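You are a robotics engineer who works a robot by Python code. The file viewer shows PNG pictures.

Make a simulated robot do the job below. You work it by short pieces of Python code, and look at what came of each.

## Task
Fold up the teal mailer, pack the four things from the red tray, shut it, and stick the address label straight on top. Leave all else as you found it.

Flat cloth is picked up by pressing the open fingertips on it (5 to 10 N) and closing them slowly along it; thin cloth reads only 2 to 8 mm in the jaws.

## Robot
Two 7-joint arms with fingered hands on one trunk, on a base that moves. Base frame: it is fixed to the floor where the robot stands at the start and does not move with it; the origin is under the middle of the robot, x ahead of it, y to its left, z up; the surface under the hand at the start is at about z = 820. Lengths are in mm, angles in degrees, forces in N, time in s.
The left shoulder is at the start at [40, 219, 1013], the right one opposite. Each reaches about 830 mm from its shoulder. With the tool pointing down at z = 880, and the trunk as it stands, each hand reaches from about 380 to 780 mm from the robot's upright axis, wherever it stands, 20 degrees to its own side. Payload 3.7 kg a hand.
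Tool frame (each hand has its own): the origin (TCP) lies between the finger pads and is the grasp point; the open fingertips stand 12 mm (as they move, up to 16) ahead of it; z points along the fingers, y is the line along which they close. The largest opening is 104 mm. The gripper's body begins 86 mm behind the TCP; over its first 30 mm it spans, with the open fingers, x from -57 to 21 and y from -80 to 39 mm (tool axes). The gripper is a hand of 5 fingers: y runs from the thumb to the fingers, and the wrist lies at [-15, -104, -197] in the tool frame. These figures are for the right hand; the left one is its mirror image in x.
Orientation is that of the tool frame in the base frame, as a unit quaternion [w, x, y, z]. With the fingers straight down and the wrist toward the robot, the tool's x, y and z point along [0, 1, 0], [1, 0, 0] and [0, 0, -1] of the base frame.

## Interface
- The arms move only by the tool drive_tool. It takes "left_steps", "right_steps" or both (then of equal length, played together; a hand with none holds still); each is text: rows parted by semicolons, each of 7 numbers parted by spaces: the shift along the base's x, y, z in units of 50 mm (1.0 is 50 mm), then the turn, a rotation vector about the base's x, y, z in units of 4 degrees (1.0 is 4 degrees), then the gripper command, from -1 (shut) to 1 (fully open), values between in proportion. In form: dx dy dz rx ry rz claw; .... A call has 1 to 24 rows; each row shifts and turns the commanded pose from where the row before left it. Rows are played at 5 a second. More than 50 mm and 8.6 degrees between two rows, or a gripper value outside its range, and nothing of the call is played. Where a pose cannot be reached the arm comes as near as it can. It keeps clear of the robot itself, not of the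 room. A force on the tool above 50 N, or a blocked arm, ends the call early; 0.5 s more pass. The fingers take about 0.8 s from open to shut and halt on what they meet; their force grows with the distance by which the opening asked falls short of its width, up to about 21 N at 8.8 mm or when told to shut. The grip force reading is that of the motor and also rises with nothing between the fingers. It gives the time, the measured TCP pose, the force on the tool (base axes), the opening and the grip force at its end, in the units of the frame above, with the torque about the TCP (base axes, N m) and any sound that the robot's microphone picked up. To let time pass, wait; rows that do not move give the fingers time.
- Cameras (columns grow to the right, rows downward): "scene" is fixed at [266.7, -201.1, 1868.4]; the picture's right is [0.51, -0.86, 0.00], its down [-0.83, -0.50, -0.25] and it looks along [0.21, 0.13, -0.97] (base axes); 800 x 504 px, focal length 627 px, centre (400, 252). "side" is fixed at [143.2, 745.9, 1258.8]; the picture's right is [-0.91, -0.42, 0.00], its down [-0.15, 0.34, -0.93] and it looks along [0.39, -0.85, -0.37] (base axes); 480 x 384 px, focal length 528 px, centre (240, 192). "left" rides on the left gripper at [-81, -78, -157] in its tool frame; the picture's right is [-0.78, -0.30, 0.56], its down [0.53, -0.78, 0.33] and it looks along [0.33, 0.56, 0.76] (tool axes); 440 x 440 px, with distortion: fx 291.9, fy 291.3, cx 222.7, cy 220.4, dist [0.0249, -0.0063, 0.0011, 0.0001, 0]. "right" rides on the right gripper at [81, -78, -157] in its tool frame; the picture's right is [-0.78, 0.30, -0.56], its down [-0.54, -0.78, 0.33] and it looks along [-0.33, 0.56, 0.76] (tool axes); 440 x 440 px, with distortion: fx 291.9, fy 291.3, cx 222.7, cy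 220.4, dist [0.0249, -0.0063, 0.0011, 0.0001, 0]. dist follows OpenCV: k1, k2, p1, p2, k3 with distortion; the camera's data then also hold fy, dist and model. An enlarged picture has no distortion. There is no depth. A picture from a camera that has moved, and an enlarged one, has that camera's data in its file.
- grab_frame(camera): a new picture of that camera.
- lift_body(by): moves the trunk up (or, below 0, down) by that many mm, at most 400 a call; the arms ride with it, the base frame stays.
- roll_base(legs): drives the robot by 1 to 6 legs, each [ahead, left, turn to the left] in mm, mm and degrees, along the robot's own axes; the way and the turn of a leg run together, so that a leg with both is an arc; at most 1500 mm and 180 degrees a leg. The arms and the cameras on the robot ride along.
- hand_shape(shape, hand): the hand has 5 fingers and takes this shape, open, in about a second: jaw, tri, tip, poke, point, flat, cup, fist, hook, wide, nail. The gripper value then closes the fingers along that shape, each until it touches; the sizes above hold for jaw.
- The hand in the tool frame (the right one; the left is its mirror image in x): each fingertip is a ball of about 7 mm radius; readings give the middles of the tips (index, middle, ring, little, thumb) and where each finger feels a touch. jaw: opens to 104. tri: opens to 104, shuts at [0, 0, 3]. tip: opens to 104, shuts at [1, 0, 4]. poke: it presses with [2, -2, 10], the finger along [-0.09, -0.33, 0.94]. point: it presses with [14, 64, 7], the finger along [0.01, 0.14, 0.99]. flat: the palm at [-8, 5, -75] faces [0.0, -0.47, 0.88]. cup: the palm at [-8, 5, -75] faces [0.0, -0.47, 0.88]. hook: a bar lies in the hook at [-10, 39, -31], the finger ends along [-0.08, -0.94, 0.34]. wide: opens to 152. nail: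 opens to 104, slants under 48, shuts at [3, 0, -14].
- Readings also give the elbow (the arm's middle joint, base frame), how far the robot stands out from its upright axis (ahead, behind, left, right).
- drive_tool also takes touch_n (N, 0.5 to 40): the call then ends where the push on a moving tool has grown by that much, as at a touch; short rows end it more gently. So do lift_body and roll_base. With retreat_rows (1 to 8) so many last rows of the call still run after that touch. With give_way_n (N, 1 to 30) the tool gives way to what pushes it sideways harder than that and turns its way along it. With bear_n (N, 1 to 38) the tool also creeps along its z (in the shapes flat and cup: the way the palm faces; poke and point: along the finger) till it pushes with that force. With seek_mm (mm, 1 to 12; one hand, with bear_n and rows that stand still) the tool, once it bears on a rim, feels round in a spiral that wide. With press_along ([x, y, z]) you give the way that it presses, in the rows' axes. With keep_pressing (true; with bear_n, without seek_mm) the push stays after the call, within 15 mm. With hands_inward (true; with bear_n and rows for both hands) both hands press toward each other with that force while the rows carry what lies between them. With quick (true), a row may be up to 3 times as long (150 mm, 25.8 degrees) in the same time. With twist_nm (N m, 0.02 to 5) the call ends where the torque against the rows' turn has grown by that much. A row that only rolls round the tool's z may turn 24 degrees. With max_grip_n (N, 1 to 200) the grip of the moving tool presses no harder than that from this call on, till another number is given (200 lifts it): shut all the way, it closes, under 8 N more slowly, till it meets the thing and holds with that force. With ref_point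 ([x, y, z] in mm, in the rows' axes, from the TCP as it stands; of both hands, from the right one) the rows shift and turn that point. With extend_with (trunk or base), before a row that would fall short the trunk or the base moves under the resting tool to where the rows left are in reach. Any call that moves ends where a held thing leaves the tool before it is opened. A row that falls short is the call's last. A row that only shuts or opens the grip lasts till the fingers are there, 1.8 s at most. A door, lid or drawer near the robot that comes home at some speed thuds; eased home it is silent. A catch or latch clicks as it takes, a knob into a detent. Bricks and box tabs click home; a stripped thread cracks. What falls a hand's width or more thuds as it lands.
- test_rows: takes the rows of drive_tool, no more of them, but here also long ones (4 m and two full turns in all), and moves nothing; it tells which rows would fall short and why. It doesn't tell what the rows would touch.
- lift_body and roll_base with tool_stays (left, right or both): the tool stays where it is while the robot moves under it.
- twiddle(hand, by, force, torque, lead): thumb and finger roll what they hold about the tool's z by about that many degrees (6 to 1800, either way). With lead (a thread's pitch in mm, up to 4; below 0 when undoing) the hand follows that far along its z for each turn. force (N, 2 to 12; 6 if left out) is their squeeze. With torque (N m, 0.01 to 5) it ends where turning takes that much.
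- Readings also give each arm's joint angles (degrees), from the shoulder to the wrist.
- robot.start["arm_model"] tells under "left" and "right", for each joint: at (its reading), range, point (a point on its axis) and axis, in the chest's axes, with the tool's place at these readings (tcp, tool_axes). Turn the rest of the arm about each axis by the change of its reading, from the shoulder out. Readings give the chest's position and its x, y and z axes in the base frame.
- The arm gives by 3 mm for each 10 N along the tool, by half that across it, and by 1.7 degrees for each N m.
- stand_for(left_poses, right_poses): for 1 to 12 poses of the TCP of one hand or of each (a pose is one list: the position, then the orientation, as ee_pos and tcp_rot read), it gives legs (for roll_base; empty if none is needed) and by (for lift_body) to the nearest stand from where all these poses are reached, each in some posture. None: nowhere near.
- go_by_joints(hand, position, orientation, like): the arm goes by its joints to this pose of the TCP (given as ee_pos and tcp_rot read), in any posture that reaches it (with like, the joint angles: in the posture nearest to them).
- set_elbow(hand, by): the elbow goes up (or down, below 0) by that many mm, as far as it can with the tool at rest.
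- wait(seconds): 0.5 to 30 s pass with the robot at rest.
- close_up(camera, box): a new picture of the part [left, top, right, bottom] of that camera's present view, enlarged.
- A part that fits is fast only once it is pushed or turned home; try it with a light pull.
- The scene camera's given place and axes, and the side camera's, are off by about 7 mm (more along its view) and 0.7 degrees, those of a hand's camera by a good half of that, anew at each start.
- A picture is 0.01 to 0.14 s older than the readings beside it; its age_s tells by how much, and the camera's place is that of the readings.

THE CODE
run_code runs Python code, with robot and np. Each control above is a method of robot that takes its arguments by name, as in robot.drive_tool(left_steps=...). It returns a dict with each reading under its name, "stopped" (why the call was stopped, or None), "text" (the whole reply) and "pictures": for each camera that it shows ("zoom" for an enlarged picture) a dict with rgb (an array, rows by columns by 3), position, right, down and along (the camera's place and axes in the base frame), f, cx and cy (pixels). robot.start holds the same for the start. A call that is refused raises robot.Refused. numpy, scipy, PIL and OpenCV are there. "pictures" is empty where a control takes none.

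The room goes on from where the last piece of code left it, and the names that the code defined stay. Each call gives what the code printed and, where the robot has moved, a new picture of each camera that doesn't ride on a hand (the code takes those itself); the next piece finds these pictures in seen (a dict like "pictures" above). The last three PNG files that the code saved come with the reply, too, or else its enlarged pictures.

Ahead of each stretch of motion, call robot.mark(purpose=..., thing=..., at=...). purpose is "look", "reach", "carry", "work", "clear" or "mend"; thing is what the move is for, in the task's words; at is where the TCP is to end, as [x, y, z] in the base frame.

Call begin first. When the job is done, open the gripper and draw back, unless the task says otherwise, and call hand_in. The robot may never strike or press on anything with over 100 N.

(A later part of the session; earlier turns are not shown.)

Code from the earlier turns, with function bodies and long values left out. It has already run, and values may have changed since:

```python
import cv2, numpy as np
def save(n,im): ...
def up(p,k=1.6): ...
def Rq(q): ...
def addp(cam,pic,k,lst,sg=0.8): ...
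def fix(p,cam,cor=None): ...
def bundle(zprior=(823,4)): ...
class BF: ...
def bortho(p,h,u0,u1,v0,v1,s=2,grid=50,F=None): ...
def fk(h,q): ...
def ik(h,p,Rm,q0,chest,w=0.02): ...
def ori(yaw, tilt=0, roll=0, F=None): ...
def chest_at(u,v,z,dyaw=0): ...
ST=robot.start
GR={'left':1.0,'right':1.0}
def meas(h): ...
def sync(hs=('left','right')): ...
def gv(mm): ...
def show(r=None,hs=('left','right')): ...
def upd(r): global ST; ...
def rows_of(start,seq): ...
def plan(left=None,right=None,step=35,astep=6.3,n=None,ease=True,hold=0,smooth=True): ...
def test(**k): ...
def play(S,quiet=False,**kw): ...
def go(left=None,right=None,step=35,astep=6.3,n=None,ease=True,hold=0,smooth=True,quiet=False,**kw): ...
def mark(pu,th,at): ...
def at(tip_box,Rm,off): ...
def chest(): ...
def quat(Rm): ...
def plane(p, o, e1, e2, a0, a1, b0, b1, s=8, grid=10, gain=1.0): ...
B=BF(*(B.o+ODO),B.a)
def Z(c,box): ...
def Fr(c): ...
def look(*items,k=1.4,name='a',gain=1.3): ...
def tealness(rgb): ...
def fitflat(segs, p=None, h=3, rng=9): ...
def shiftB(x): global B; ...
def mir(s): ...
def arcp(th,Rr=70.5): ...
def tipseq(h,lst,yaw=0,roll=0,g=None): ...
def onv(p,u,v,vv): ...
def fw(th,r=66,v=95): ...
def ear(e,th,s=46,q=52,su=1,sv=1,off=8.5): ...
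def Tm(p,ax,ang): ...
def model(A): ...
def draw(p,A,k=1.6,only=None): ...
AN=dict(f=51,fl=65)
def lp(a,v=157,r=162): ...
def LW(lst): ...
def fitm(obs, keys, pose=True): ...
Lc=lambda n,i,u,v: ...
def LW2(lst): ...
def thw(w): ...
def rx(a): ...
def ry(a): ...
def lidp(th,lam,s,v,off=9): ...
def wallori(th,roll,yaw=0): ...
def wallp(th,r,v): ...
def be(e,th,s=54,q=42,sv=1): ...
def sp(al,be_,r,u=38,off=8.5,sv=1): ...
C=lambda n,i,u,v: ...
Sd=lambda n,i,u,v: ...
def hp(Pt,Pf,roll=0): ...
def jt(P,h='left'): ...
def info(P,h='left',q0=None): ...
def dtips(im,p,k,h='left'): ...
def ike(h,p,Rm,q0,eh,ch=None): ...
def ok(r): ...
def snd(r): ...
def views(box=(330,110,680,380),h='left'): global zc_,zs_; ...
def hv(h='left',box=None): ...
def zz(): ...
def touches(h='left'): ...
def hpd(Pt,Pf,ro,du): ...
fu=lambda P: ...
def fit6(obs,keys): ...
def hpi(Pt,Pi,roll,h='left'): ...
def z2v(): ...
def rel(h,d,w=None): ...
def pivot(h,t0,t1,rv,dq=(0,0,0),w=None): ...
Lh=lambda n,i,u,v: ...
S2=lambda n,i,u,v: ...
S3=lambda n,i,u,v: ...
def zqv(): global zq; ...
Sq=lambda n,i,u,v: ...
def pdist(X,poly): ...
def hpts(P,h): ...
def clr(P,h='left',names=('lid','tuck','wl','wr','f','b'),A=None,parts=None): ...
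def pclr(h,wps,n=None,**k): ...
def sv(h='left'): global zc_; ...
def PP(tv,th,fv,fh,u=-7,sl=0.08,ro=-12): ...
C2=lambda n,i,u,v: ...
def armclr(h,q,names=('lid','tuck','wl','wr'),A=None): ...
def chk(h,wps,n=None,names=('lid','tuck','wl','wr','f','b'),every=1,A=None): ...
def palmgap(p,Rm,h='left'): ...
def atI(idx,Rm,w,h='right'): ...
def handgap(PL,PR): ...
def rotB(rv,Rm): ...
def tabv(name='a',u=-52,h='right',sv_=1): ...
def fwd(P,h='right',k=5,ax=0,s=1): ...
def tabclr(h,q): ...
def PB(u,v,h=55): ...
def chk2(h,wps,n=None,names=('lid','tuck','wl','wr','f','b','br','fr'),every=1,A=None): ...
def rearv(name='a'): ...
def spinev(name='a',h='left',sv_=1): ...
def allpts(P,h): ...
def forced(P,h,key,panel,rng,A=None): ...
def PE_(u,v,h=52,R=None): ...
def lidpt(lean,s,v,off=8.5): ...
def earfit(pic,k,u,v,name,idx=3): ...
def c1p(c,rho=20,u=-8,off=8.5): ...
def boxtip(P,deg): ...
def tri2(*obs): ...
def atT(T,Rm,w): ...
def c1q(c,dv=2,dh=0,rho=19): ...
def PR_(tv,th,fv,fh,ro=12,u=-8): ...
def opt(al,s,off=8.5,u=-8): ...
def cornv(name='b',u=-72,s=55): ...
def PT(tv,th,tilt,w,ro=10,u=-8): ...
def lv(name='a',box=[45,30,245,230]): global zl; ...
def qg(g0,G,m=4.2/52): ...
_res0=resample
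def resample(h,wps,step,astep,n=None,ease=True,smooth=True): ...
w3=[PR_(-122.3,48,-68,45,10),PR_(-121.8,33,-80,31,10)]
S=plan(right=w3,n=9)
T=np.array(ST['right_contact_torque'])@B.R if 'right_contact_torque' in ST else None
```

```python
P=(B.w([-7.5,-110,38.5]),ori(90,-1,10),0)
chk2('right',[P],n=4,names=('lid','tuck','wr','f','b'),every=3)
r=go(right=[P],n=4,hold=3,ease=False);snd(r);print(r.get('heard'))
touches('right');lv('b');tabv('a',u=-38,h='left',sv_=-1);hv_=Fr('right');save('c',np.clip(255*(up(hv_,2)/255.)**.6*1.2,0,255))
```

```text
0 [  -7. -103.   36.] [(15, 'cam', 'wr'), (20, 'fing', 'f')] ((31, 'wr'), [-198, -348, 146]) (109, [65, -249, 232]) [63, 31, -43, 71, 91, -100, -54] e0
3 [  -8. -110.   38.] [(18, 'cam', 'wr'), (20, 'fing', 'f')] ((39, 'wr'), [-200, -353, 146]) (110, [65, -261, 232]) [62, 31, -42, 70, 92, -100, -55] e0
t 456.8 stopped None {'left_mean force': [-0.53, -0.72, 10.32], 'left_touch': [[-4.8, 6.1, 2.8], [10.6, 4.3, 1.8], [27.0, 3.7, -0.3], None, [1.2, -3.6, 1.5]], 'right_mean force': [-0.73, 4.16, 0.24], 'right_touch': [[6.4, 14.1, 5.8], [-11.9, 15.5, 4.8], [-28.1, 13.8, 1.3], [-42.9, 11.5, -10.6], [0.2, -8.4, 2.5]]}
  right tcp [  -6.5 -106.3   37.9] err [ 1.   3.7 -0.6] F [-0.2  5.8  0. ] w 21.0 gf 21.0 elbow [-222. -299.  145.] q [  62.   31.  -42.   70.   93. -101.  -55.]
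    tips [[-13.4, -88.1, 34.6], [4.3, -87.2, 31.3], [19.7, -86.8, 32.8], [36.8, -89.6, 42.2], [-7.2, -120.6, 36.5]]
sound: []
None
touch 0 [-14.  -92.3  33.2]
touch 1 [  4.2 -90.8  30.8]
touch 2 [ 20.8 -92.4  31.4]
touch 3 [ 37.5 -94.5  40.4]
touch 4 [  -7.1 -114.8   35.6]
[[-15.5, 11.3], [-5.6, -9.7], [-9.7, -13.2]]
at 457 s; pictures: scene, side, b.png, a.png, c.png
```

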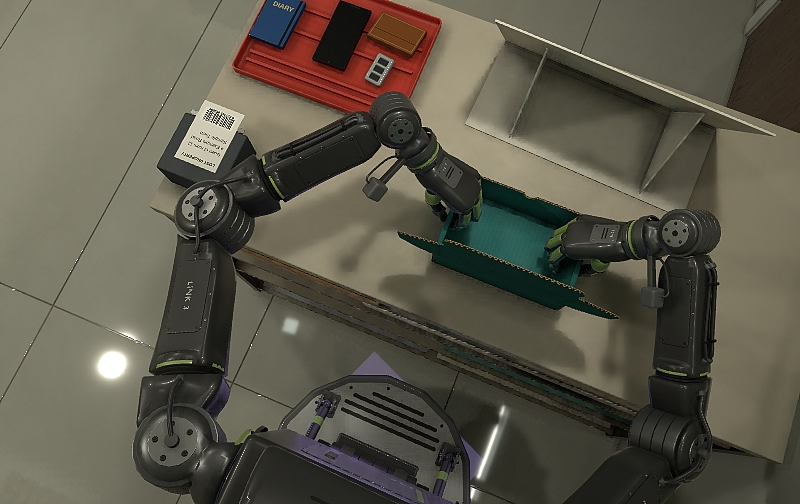

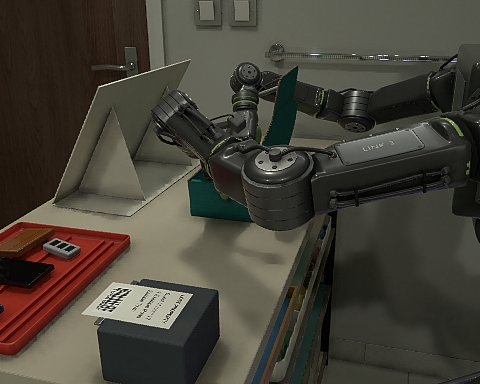

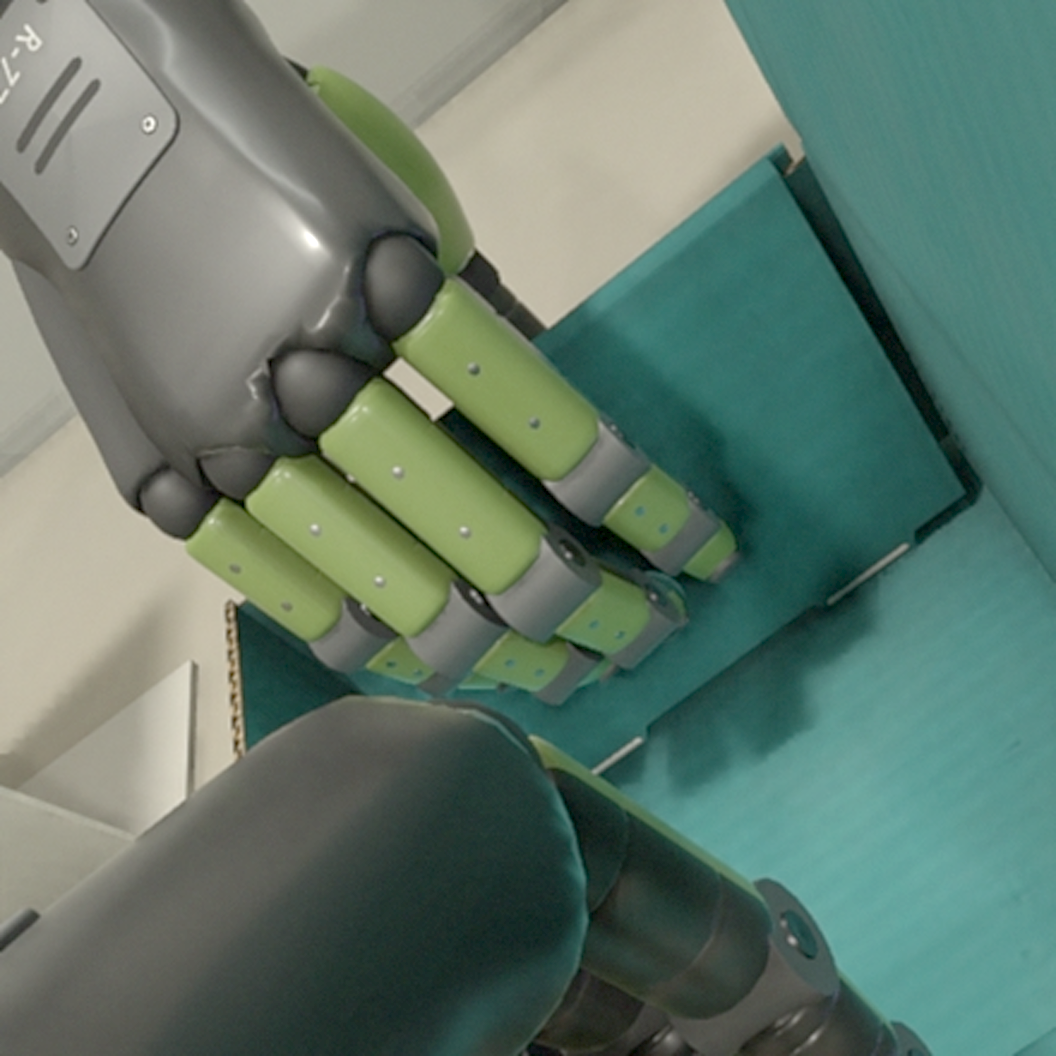

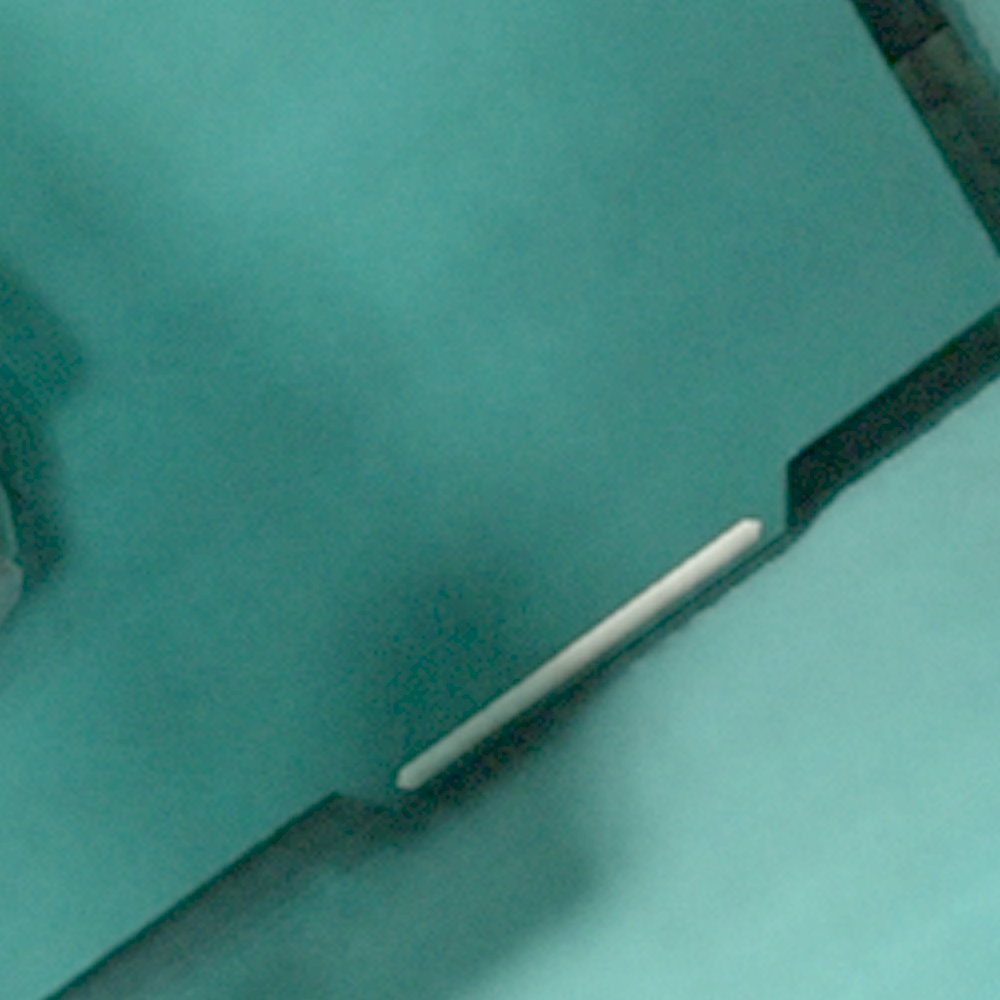

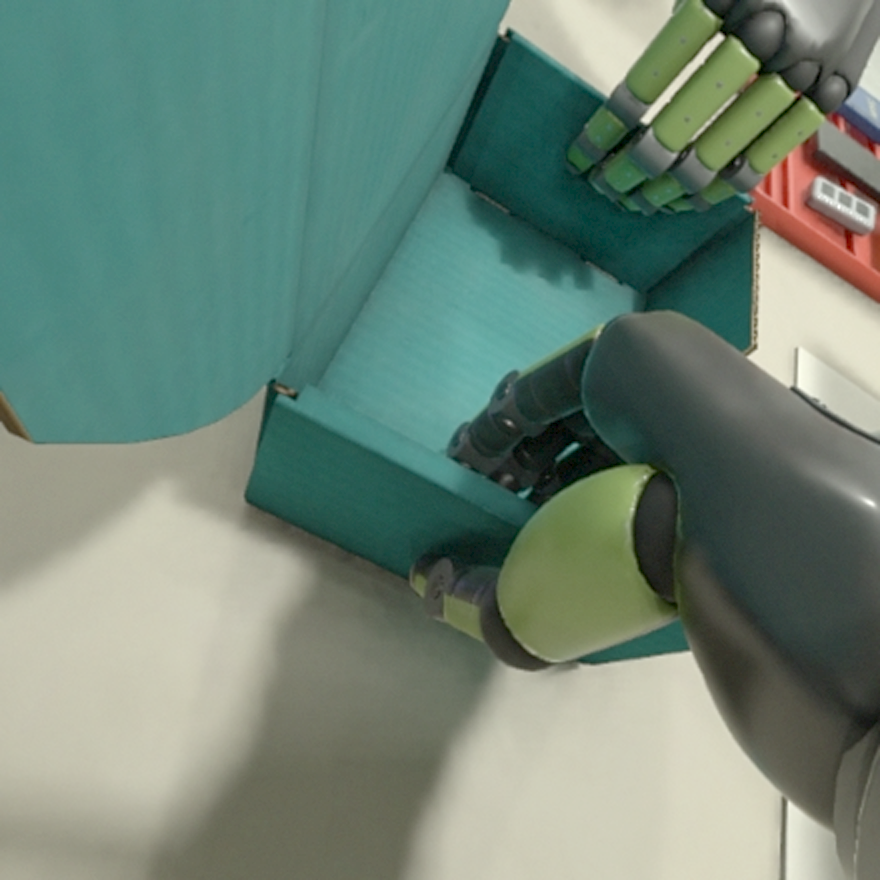

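```python
spinev('a','right',-1)
P=(B.w([-7.5,-109,41]),ori(90,11,10),0)
print(jt((P[0],P[1],15),'right').round(1).tolist())
chk2('right',[P],n=4,names=('lid','tuck','wr','f','b'),every=3)
r=go(right=[P],n=5,hold=2);snd(r);print(r.get('heard'))
touches('right');lv('b');tabv('c',u=-38,h='left',sv_=-1)
```

```text
70 [357. 547.] [  92. -165.] [260. 136.]
80 [360. 540.] [  89. -155.] [260. 136.]
90 [364. 534.] [  83. -141.] [260. 136.]
100 [367. 529.] [  75. -122.] [259. 136.]
[[-13.5, -94.1, 41.4], [3.1, -94.0, 37.9], [20.1, -93.8, 39.1], [37.9, -97.6, 50.8], [-8.4, -122.7, 35.8], [37.4, -248.7, 209.3], [-63.1, -215.5, 192.2]]
0 [  -8. -110.   39.] [(20, 'cam', 'wr'), (21, 'fing', 'f')] ((44, 'wr'), [-203, -354, 143]) (107, [65, -269, 228]) [61, 32, -41, 70, 94, -100, -56] e0
3 [  -8. -109.   41.] [(22, 'fing', 'f'), (28, 'palm', 'f')] ((60, 'wr'), [-214, -361, 130]) (98, [62, -299, 209]) [57, 33, -36, 69, 100, -97, -59] e0
t 458.4 stopped None {'left_mean force': [-0.95, 3.66, 10.43], 'left_touch': [[-4.8, 6.0, 2.8], [10.7, 5.2, 1.6], [27.2, 3.2, -1.1], None, [1.4, -4.2, 2.0]], 'right_mean force': [0.25, -5.12, 0.18], 'right_touch': [[5.2, 6.1, 1.7], [-10.2, 6.2, 1.4], None, [-43.1, 8.8, -12.5], [0.2, -3.7, 2.8]]}
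  right tcp [  -6.4 -111.5   41.1] err [ 1.1 -2.5  0.1] F [ 0.2 -5.4 -0.4] w 13.5 gf 20.5 elbow [-238. -306.  132.] q [ 58.  33. -36.  68.  99. -98. -59.]
    tips [[-11.3, -101.2, 40.9], [5.1, -100.1, 39.6], [20.7, -96.9, 40.9], [38.9, -100.3, 48.4], [-6.4, -119.2, 38.8]]
sound: []
None
touch 0 [ -11.6 -105.2   41.5]
touch 1 [   3.6 -105.1   39.1]
touch 3 [  38.5 -105.3   47.3]
touch 4 [  -7.2 -114.6   37.7]
[[-15.6, 11.3], [-5.6, -9.8], [-9.6, -13.2]]
at 458 s; pictures: scene, side, a.png, b.png, c.png
```

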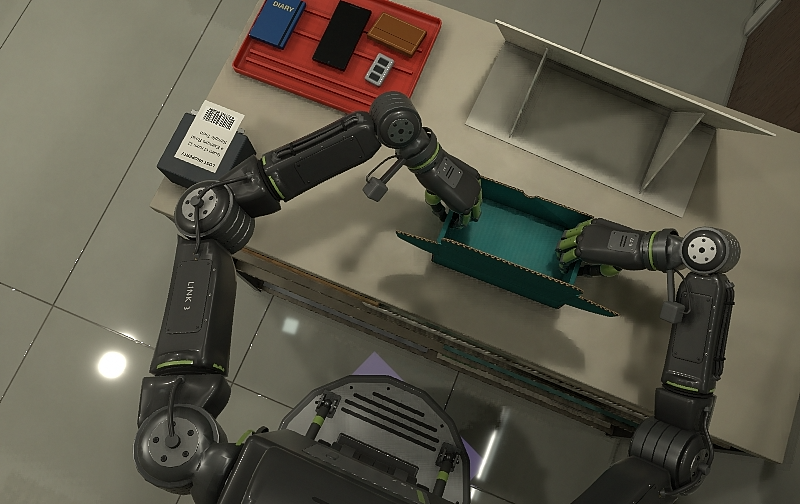

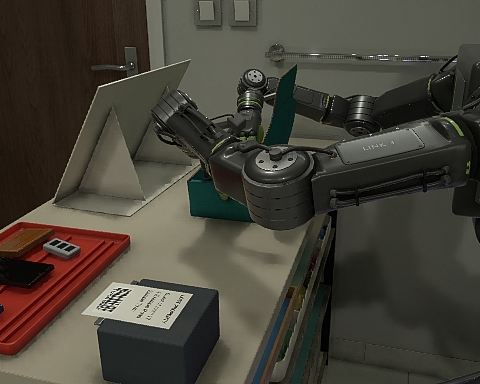

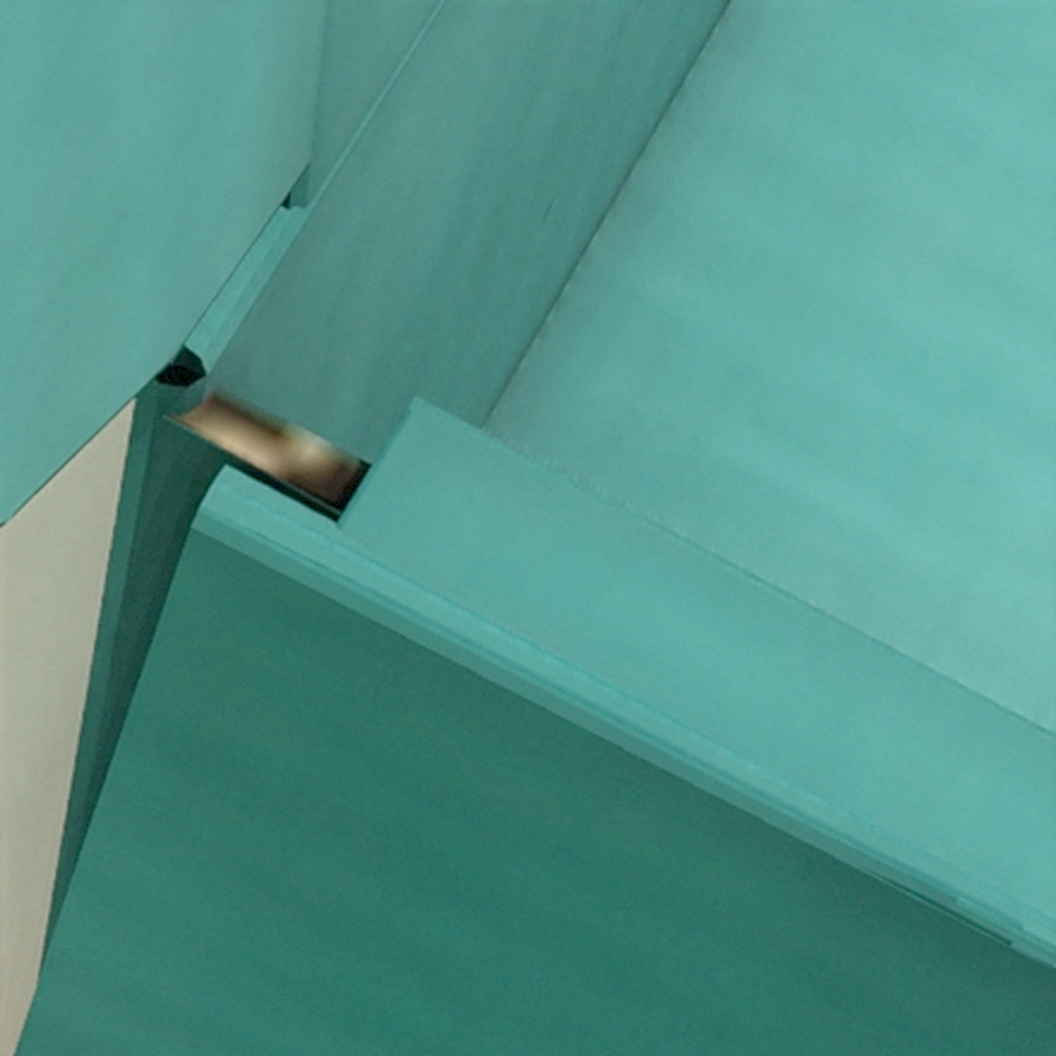

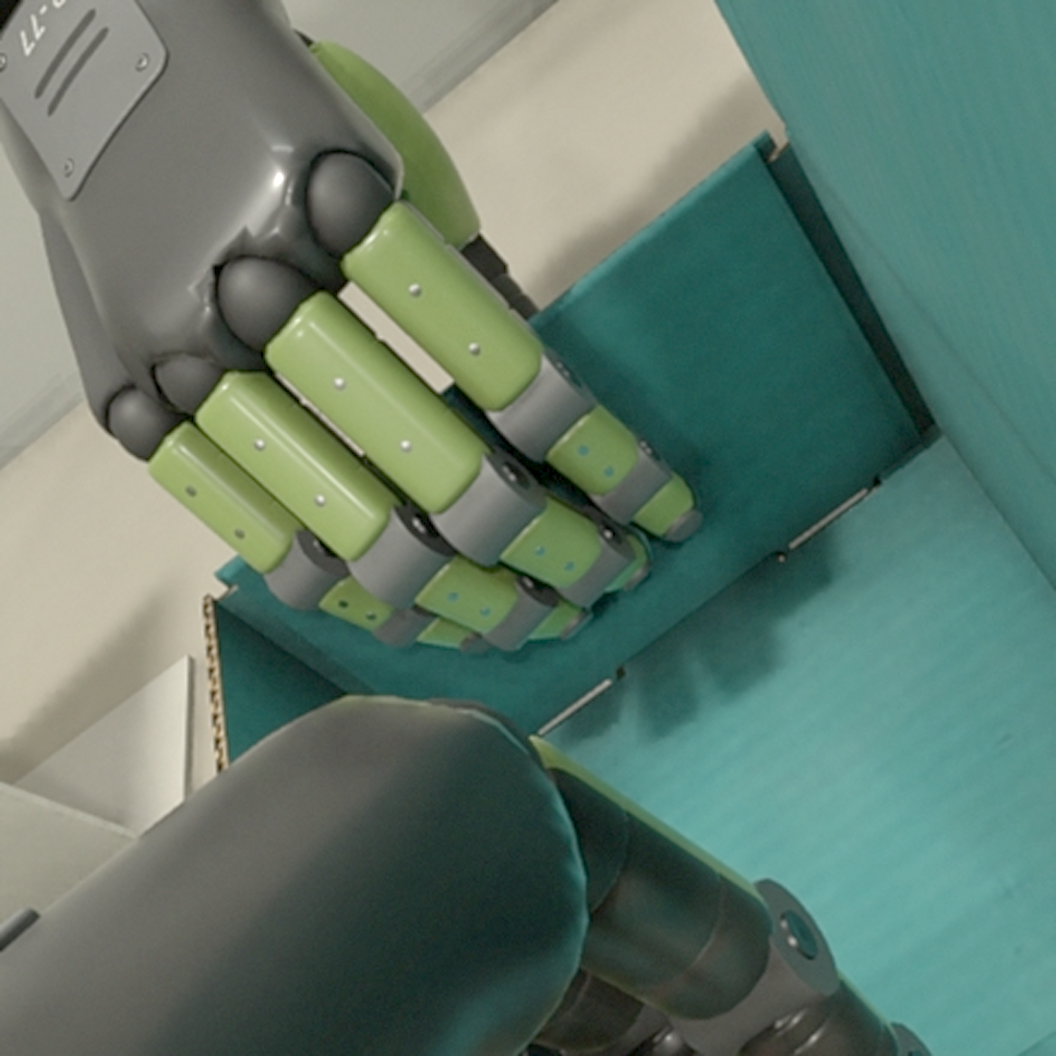

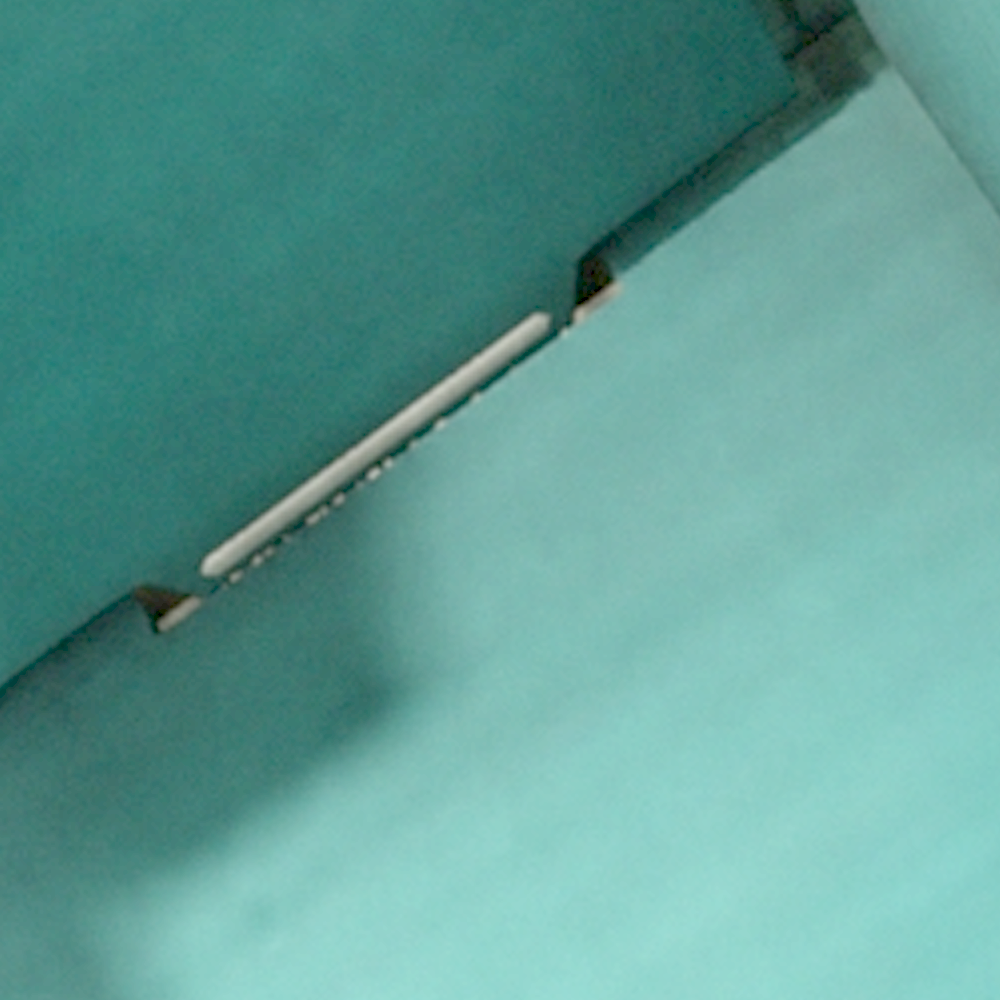

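```python
P=(B.w([-7.5,-111,36]),ori(90,-5,10),0)
chk2('right',[P],n=4,names=('lid','tuck','wr','f','b'),every=3)
r=go(right=[P],n=6,hold=2);snd(r);print(r.get('heard'))
touches('right');lv('b');tabv('c',u=-38,h='left',sv_=-1);spinev('a','right',-1)
```

```text
0 [  -8. -109.   40.] [(21, 'fing', 'f'), (26, 'cam', 'wr')] ((55, 'wr'), [-210, -360, 134]) (100, [63, -289, 216]) [59, 33, -38, 69, 97, -98, -58] e0
3 [  -8. -111.   36.] [(18, 'cam', 'wr'), (20, 'fing', 'f')] ((31, 'wr'), [-195, -349, 150]) (111, [66, -248, 236]) [63, 31, -44, 71, 90, -102, -54] e0
t 460.5 stopped None {'left_mean force': [-0.16, 1.1, 9.73], 'left_touch': [[-5.8, 6.1, 2.8], [10.5, 5.2, 2.0], [26.5, 4.0, -0.9], None, [0.7, -4.1, 1.7]], 'right_mean force': [0.23, 0.16, 0.25], 'right_touch': [[7.2, 5.6, 2.5], [-11.0, 5.0, 1.4], None, None, [0.6, -3.7, 0.9]]}
  right tcp [  -5.5 -111.2   36.9] err [ 2.  -0.2  0.9] F [ 1.3 -0.6  0. ] w 10.2 gf 21.1 elbow [-217. -296.  153.] q [  64.   31.  -44.   70.   90. -102.  -54.]
    tips [[-12.3, -100.8, 34.0], [5.2, -101.6, 32.3], [20.9, -96.1, 32.6], [39.3, -99.1, 42.1], [-5.8, -119.8, 36.0]]
sound: []
None
touch 0 [ -13.1 -105.8   35.3]
touch 1 [   5.  -106.4   33.2]
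touch 4 [  -6.3 -115.    36.4]
[[-15.6, 11.3], [-5.6, -9.8], [-9.6, -13.2]]
70 [344. 557.] [  94. -168.] [261. 138.]
80 [348. 550.] [  92. -159.] [261. 138.]
90 [352. 544.] [  87. -146.] [261. 138.]
100 [355. 538.] [  80. -129.] [260. 138.]
at 461 s; pictures: scene, side, b.png, c.png, a.png
```

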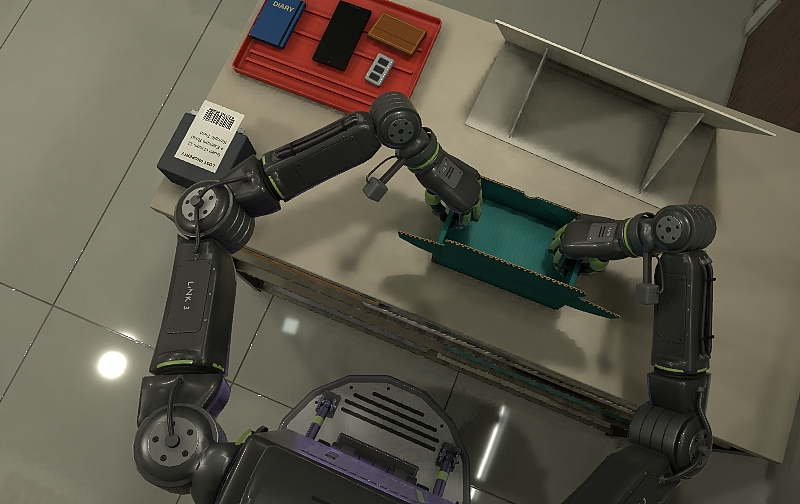

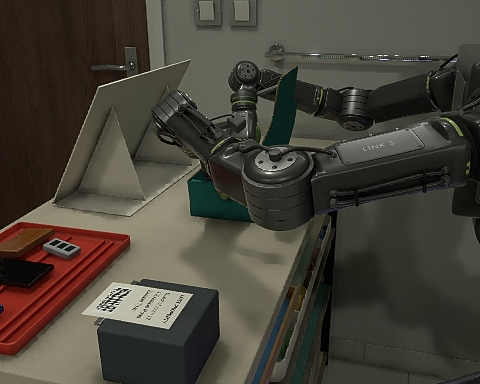

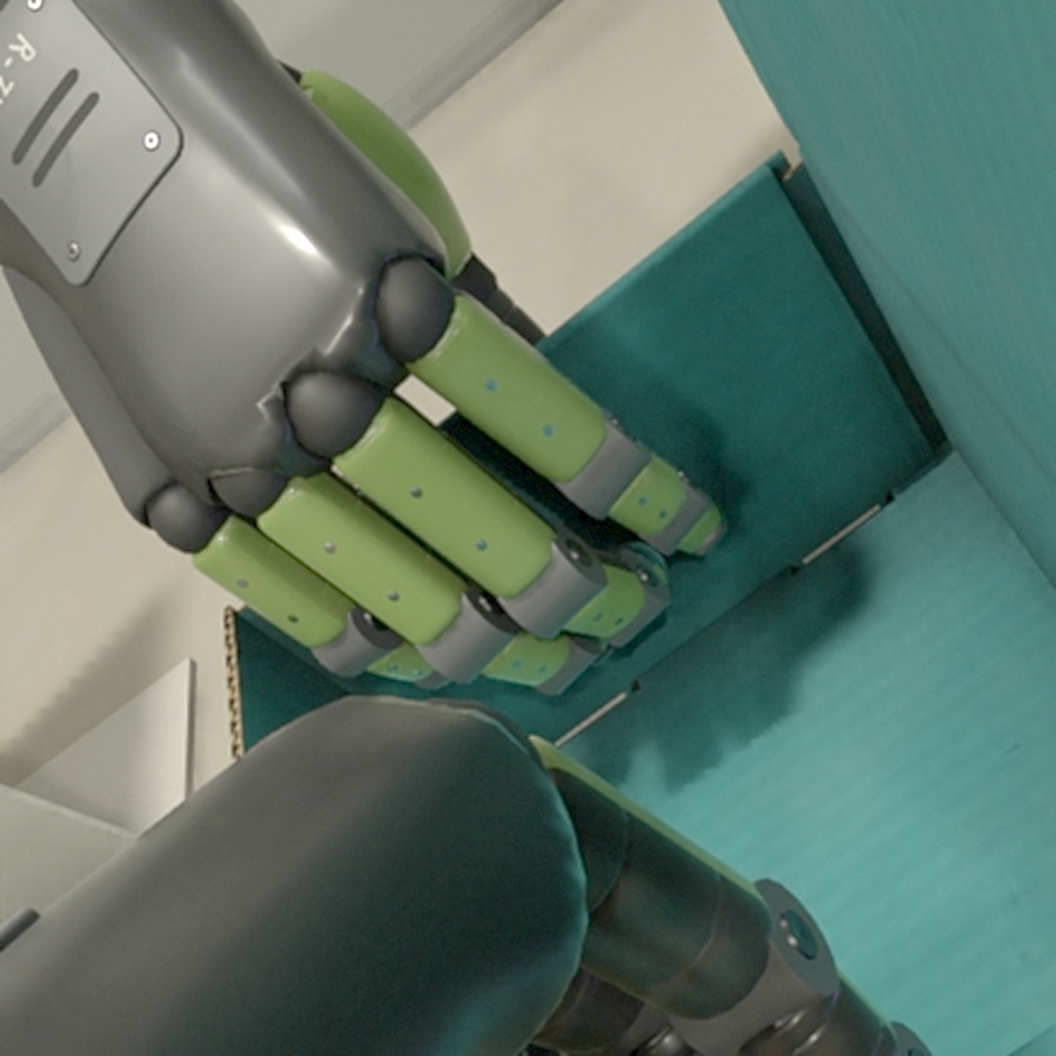

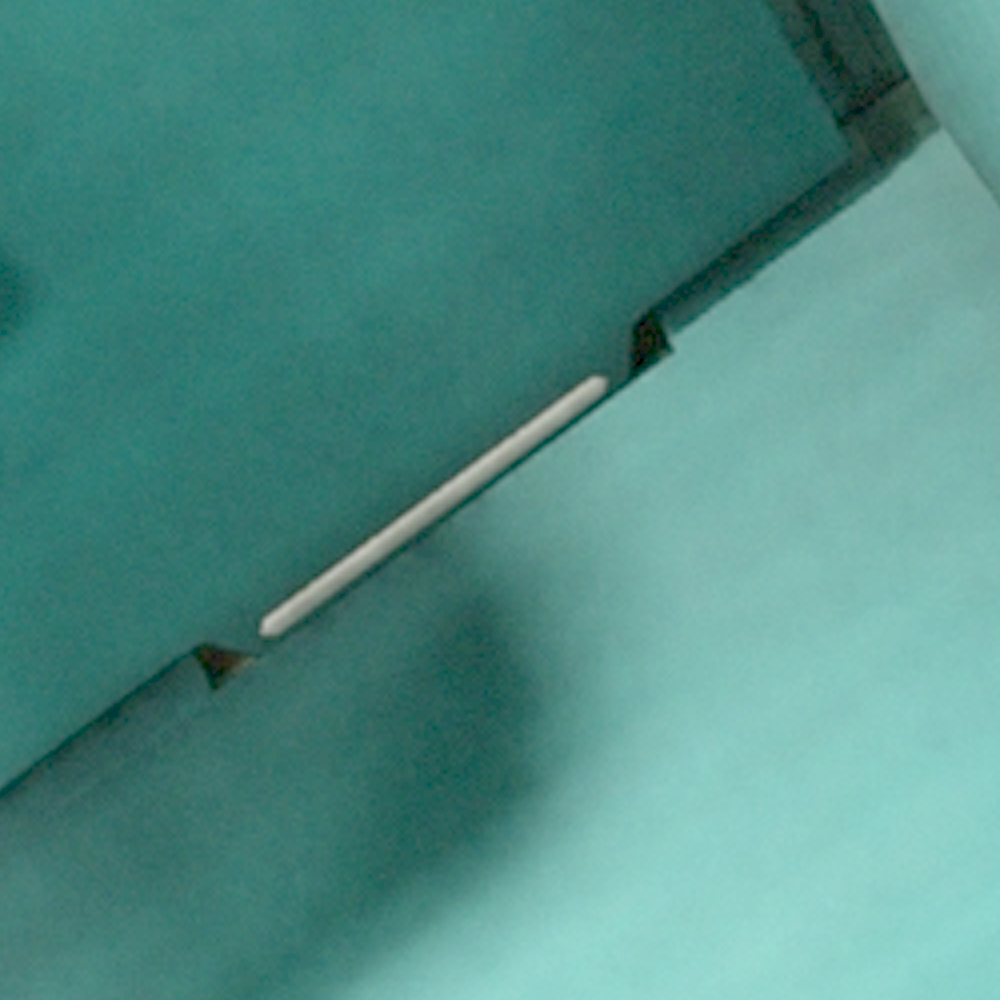

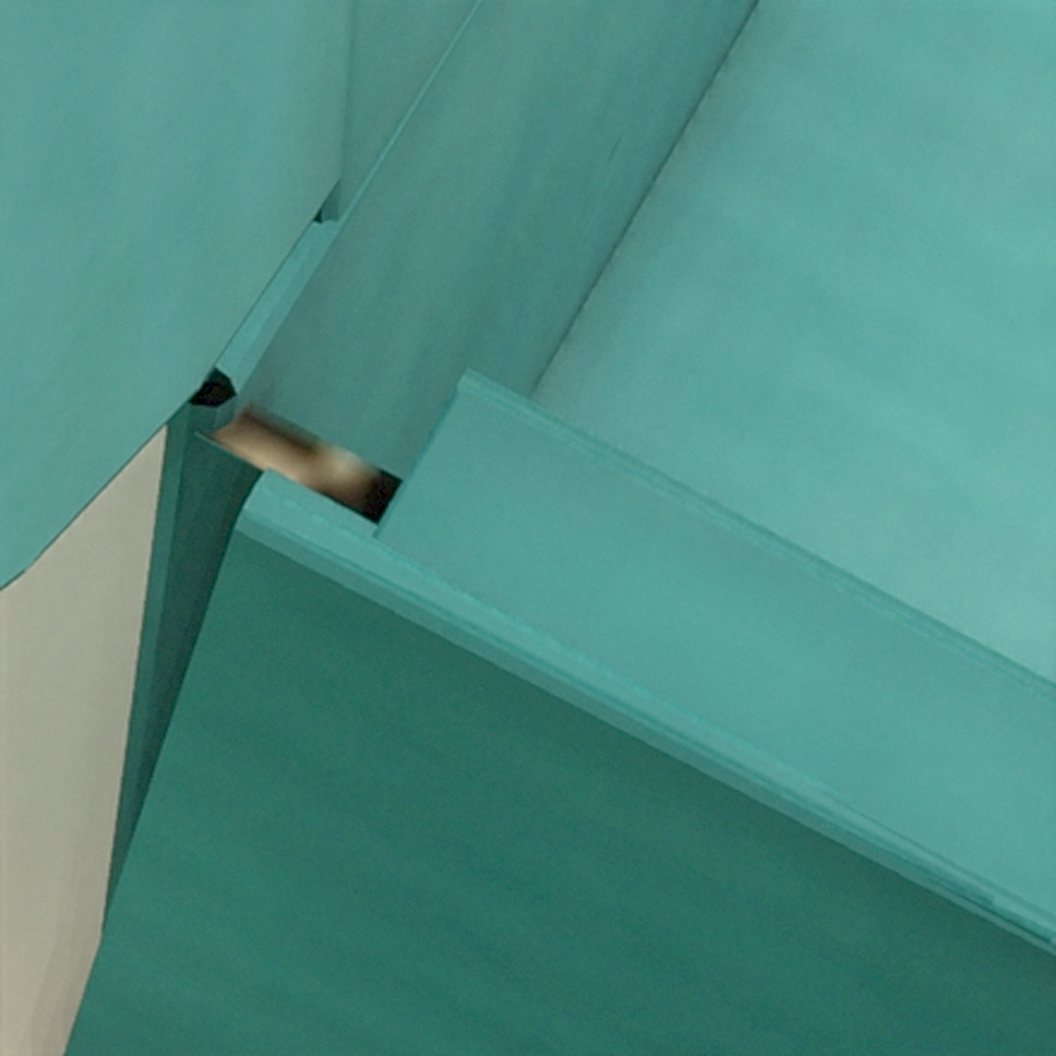

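```python
P=(B.w([-7.5,-111,26]),ori(90,-7,10),0)
r=go(right=[P],n=5,hold=2);snd(r);print(r.get('heard'))
touches('right');tabv('c',u=-38,h='left',sv_=-1);tabv('b',u=32,h='left',sv_=-1);spinev('a','right',-1)
```

```text
t 462.0 stopped None {'left_mean force': [1.35, 0.01, 8.75], 'left_touch': [[-5.2, 6.2, 3.5], [11.4, 5.0, 2.7], [26.6, 4.5, -1.1], None, [2.0, -5.0, 2.2]], 'right_mean force': [2.42, -0.1, 16.05], 'right_touch': [[7.0, 5.4, 3.1], [-10.8, 5.8, 2.5], None, None, [1.1, -5.0, 1.3]], 'heard': 'click, click'}
  right tcp [  -5.3 -110.9   35.8] err [2.2 0.1 9.8] F [ 0.9 -0.6 15.7] w 11.1 gf 21.0 elbow [-217. -292.  150.] q [  64.   30.  -45.   70.   89. -102.  -54.]
    tips [[-13.0, -101.8, 34.8], [5.6, -102.4, 31.6], [21.1, -95.7, 31.1], [39.5, -98.3, 40.7], [-6.8, -120.6, 35.4]]
sound: ['heard: click, click']
click, click
touch 0 [ -12.8 -105.8   33.4]
touch 1 [   4.8 -105.4   30.8]
touch 4 [  -6.5 -116.    35.3]
[[-15.5, 11.3], [-5.7, -9.8], [-9.6, -13.2]]
[[-14.5, 10.6], [-3.7, -10.7], [-11.4, -11.2]]
70 [349. 555.] [  97. -171.] [265. 143.]
80 [353. 548.] [  95. -164.] [264. 143.]
90 [357. 542.] [  91. -151.] [264. 143.]
100 [360. 536.] [  84. -135.] [264. 142.]
at 462 s; pictures: scene, side, c.png, b.png, a.png
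```

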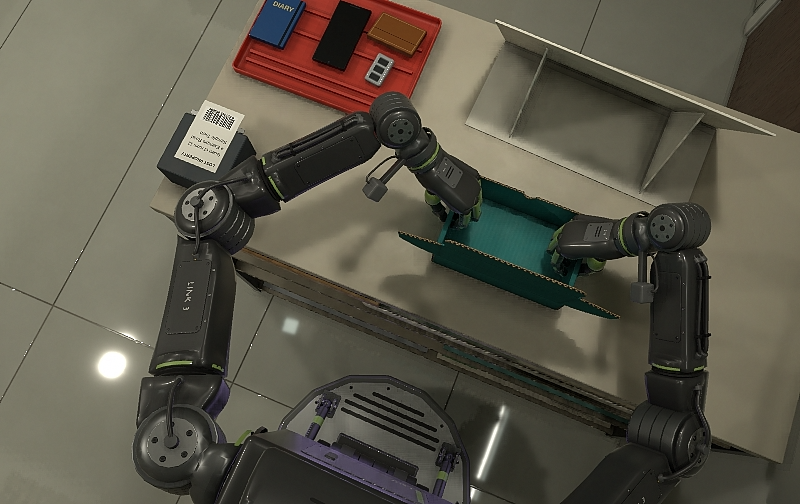

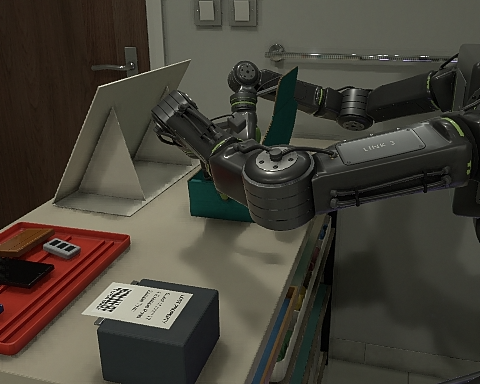

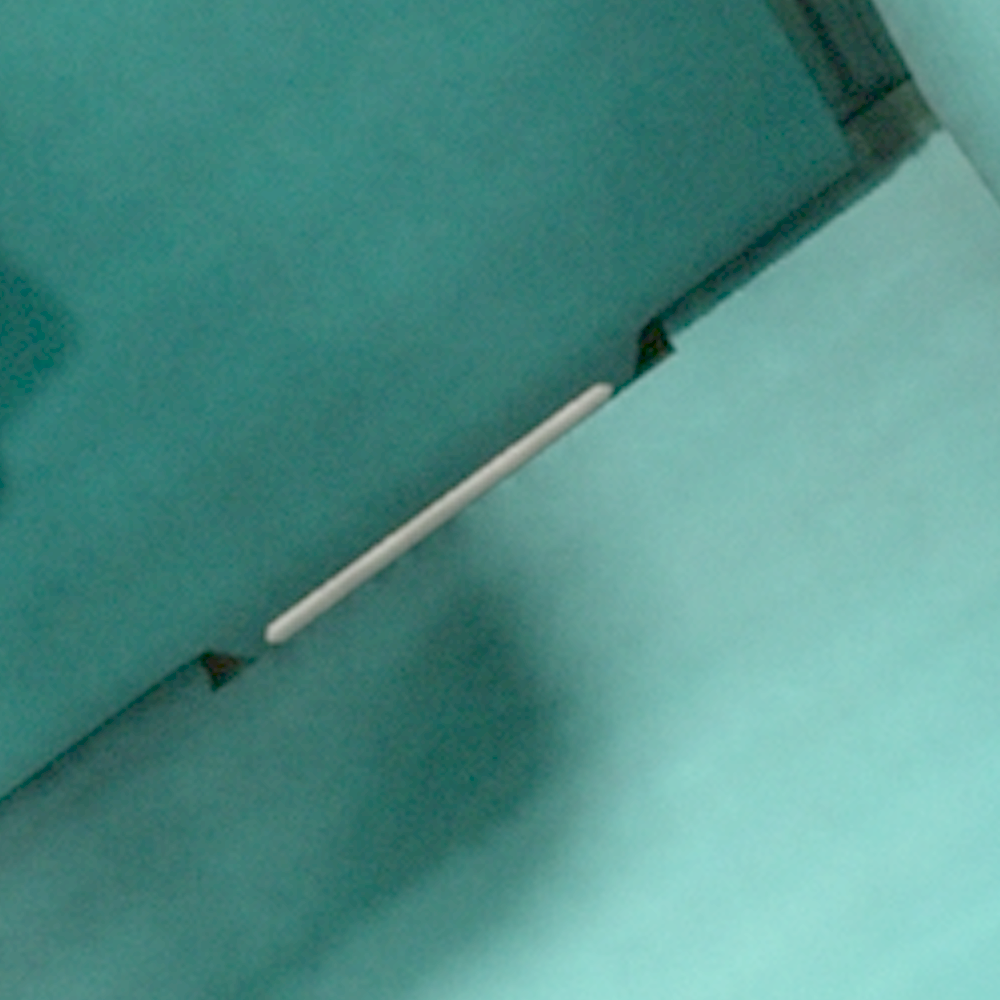

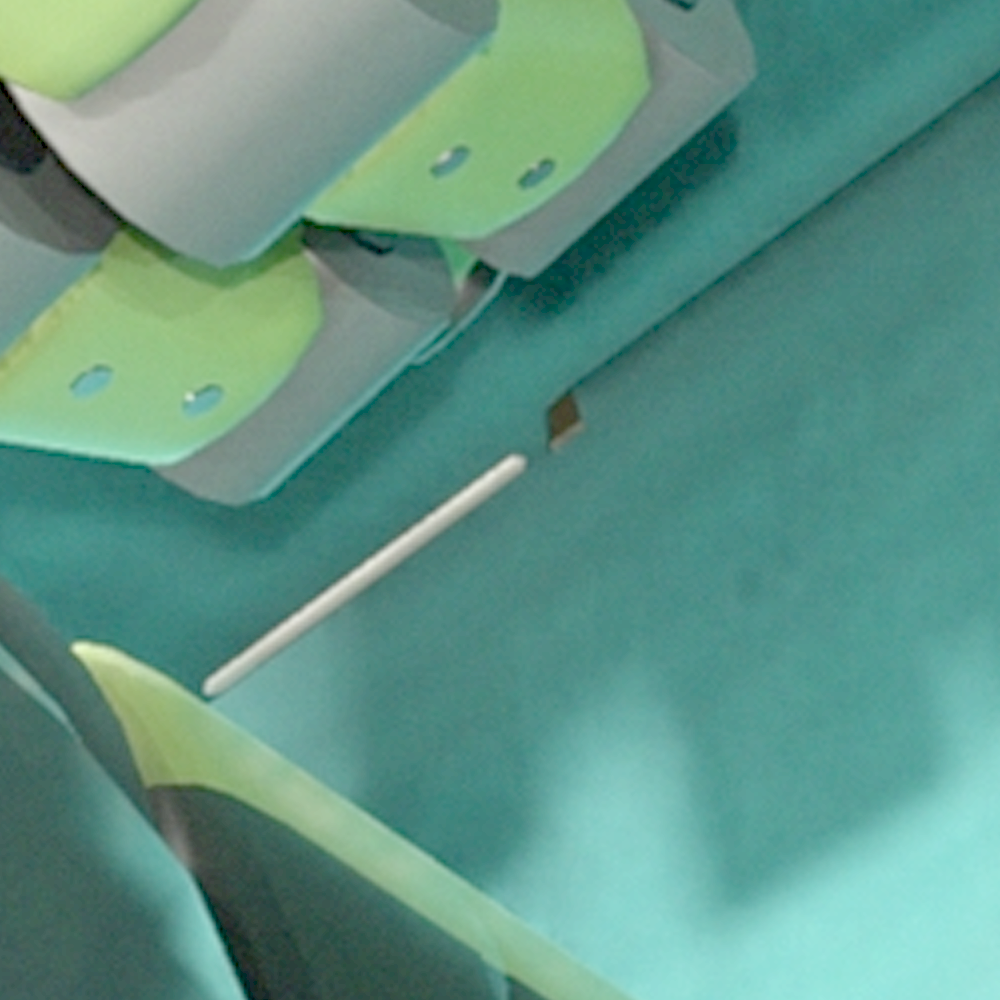

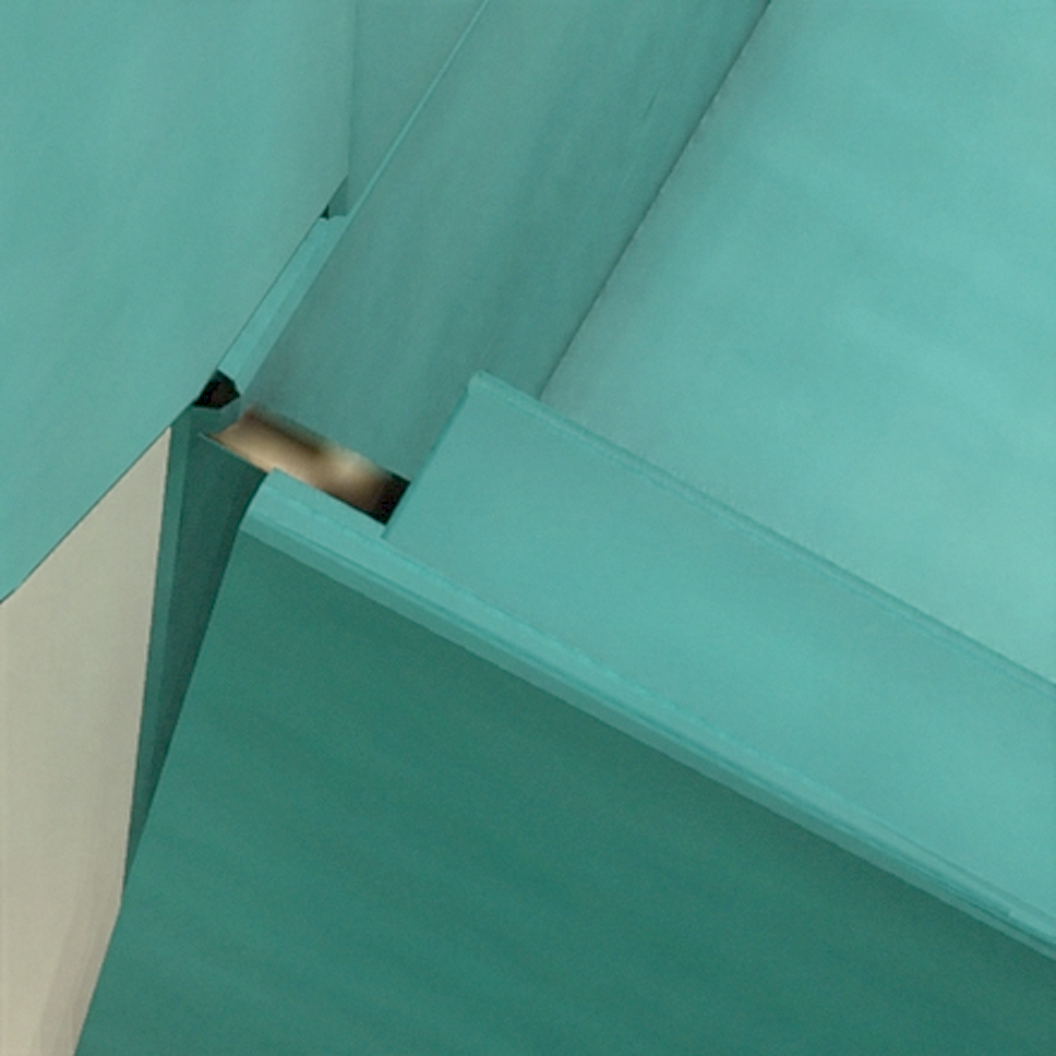

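```python
AN.update({'or':90,'sr':82,'ir':98})
tabv('a',u=-38,h='right',sv_=1);tabv('b',u=42,h='right',sv_=1)
zt=Z('scene',[220,0,460,130]);save('c',np.clip(up(zt,2.0)*1.3,0,255));print(zt['rgb'].shape)
```

```text
[[18.6, 12.6], [6.6, -13.3], [10.7, -16.6]]
[[16.9, 11.5], [4.3, -14.0], [14.0, -13.2]]
(504, 800, 3)
at 462 s; pictures: a.png, b.png, c.png
```

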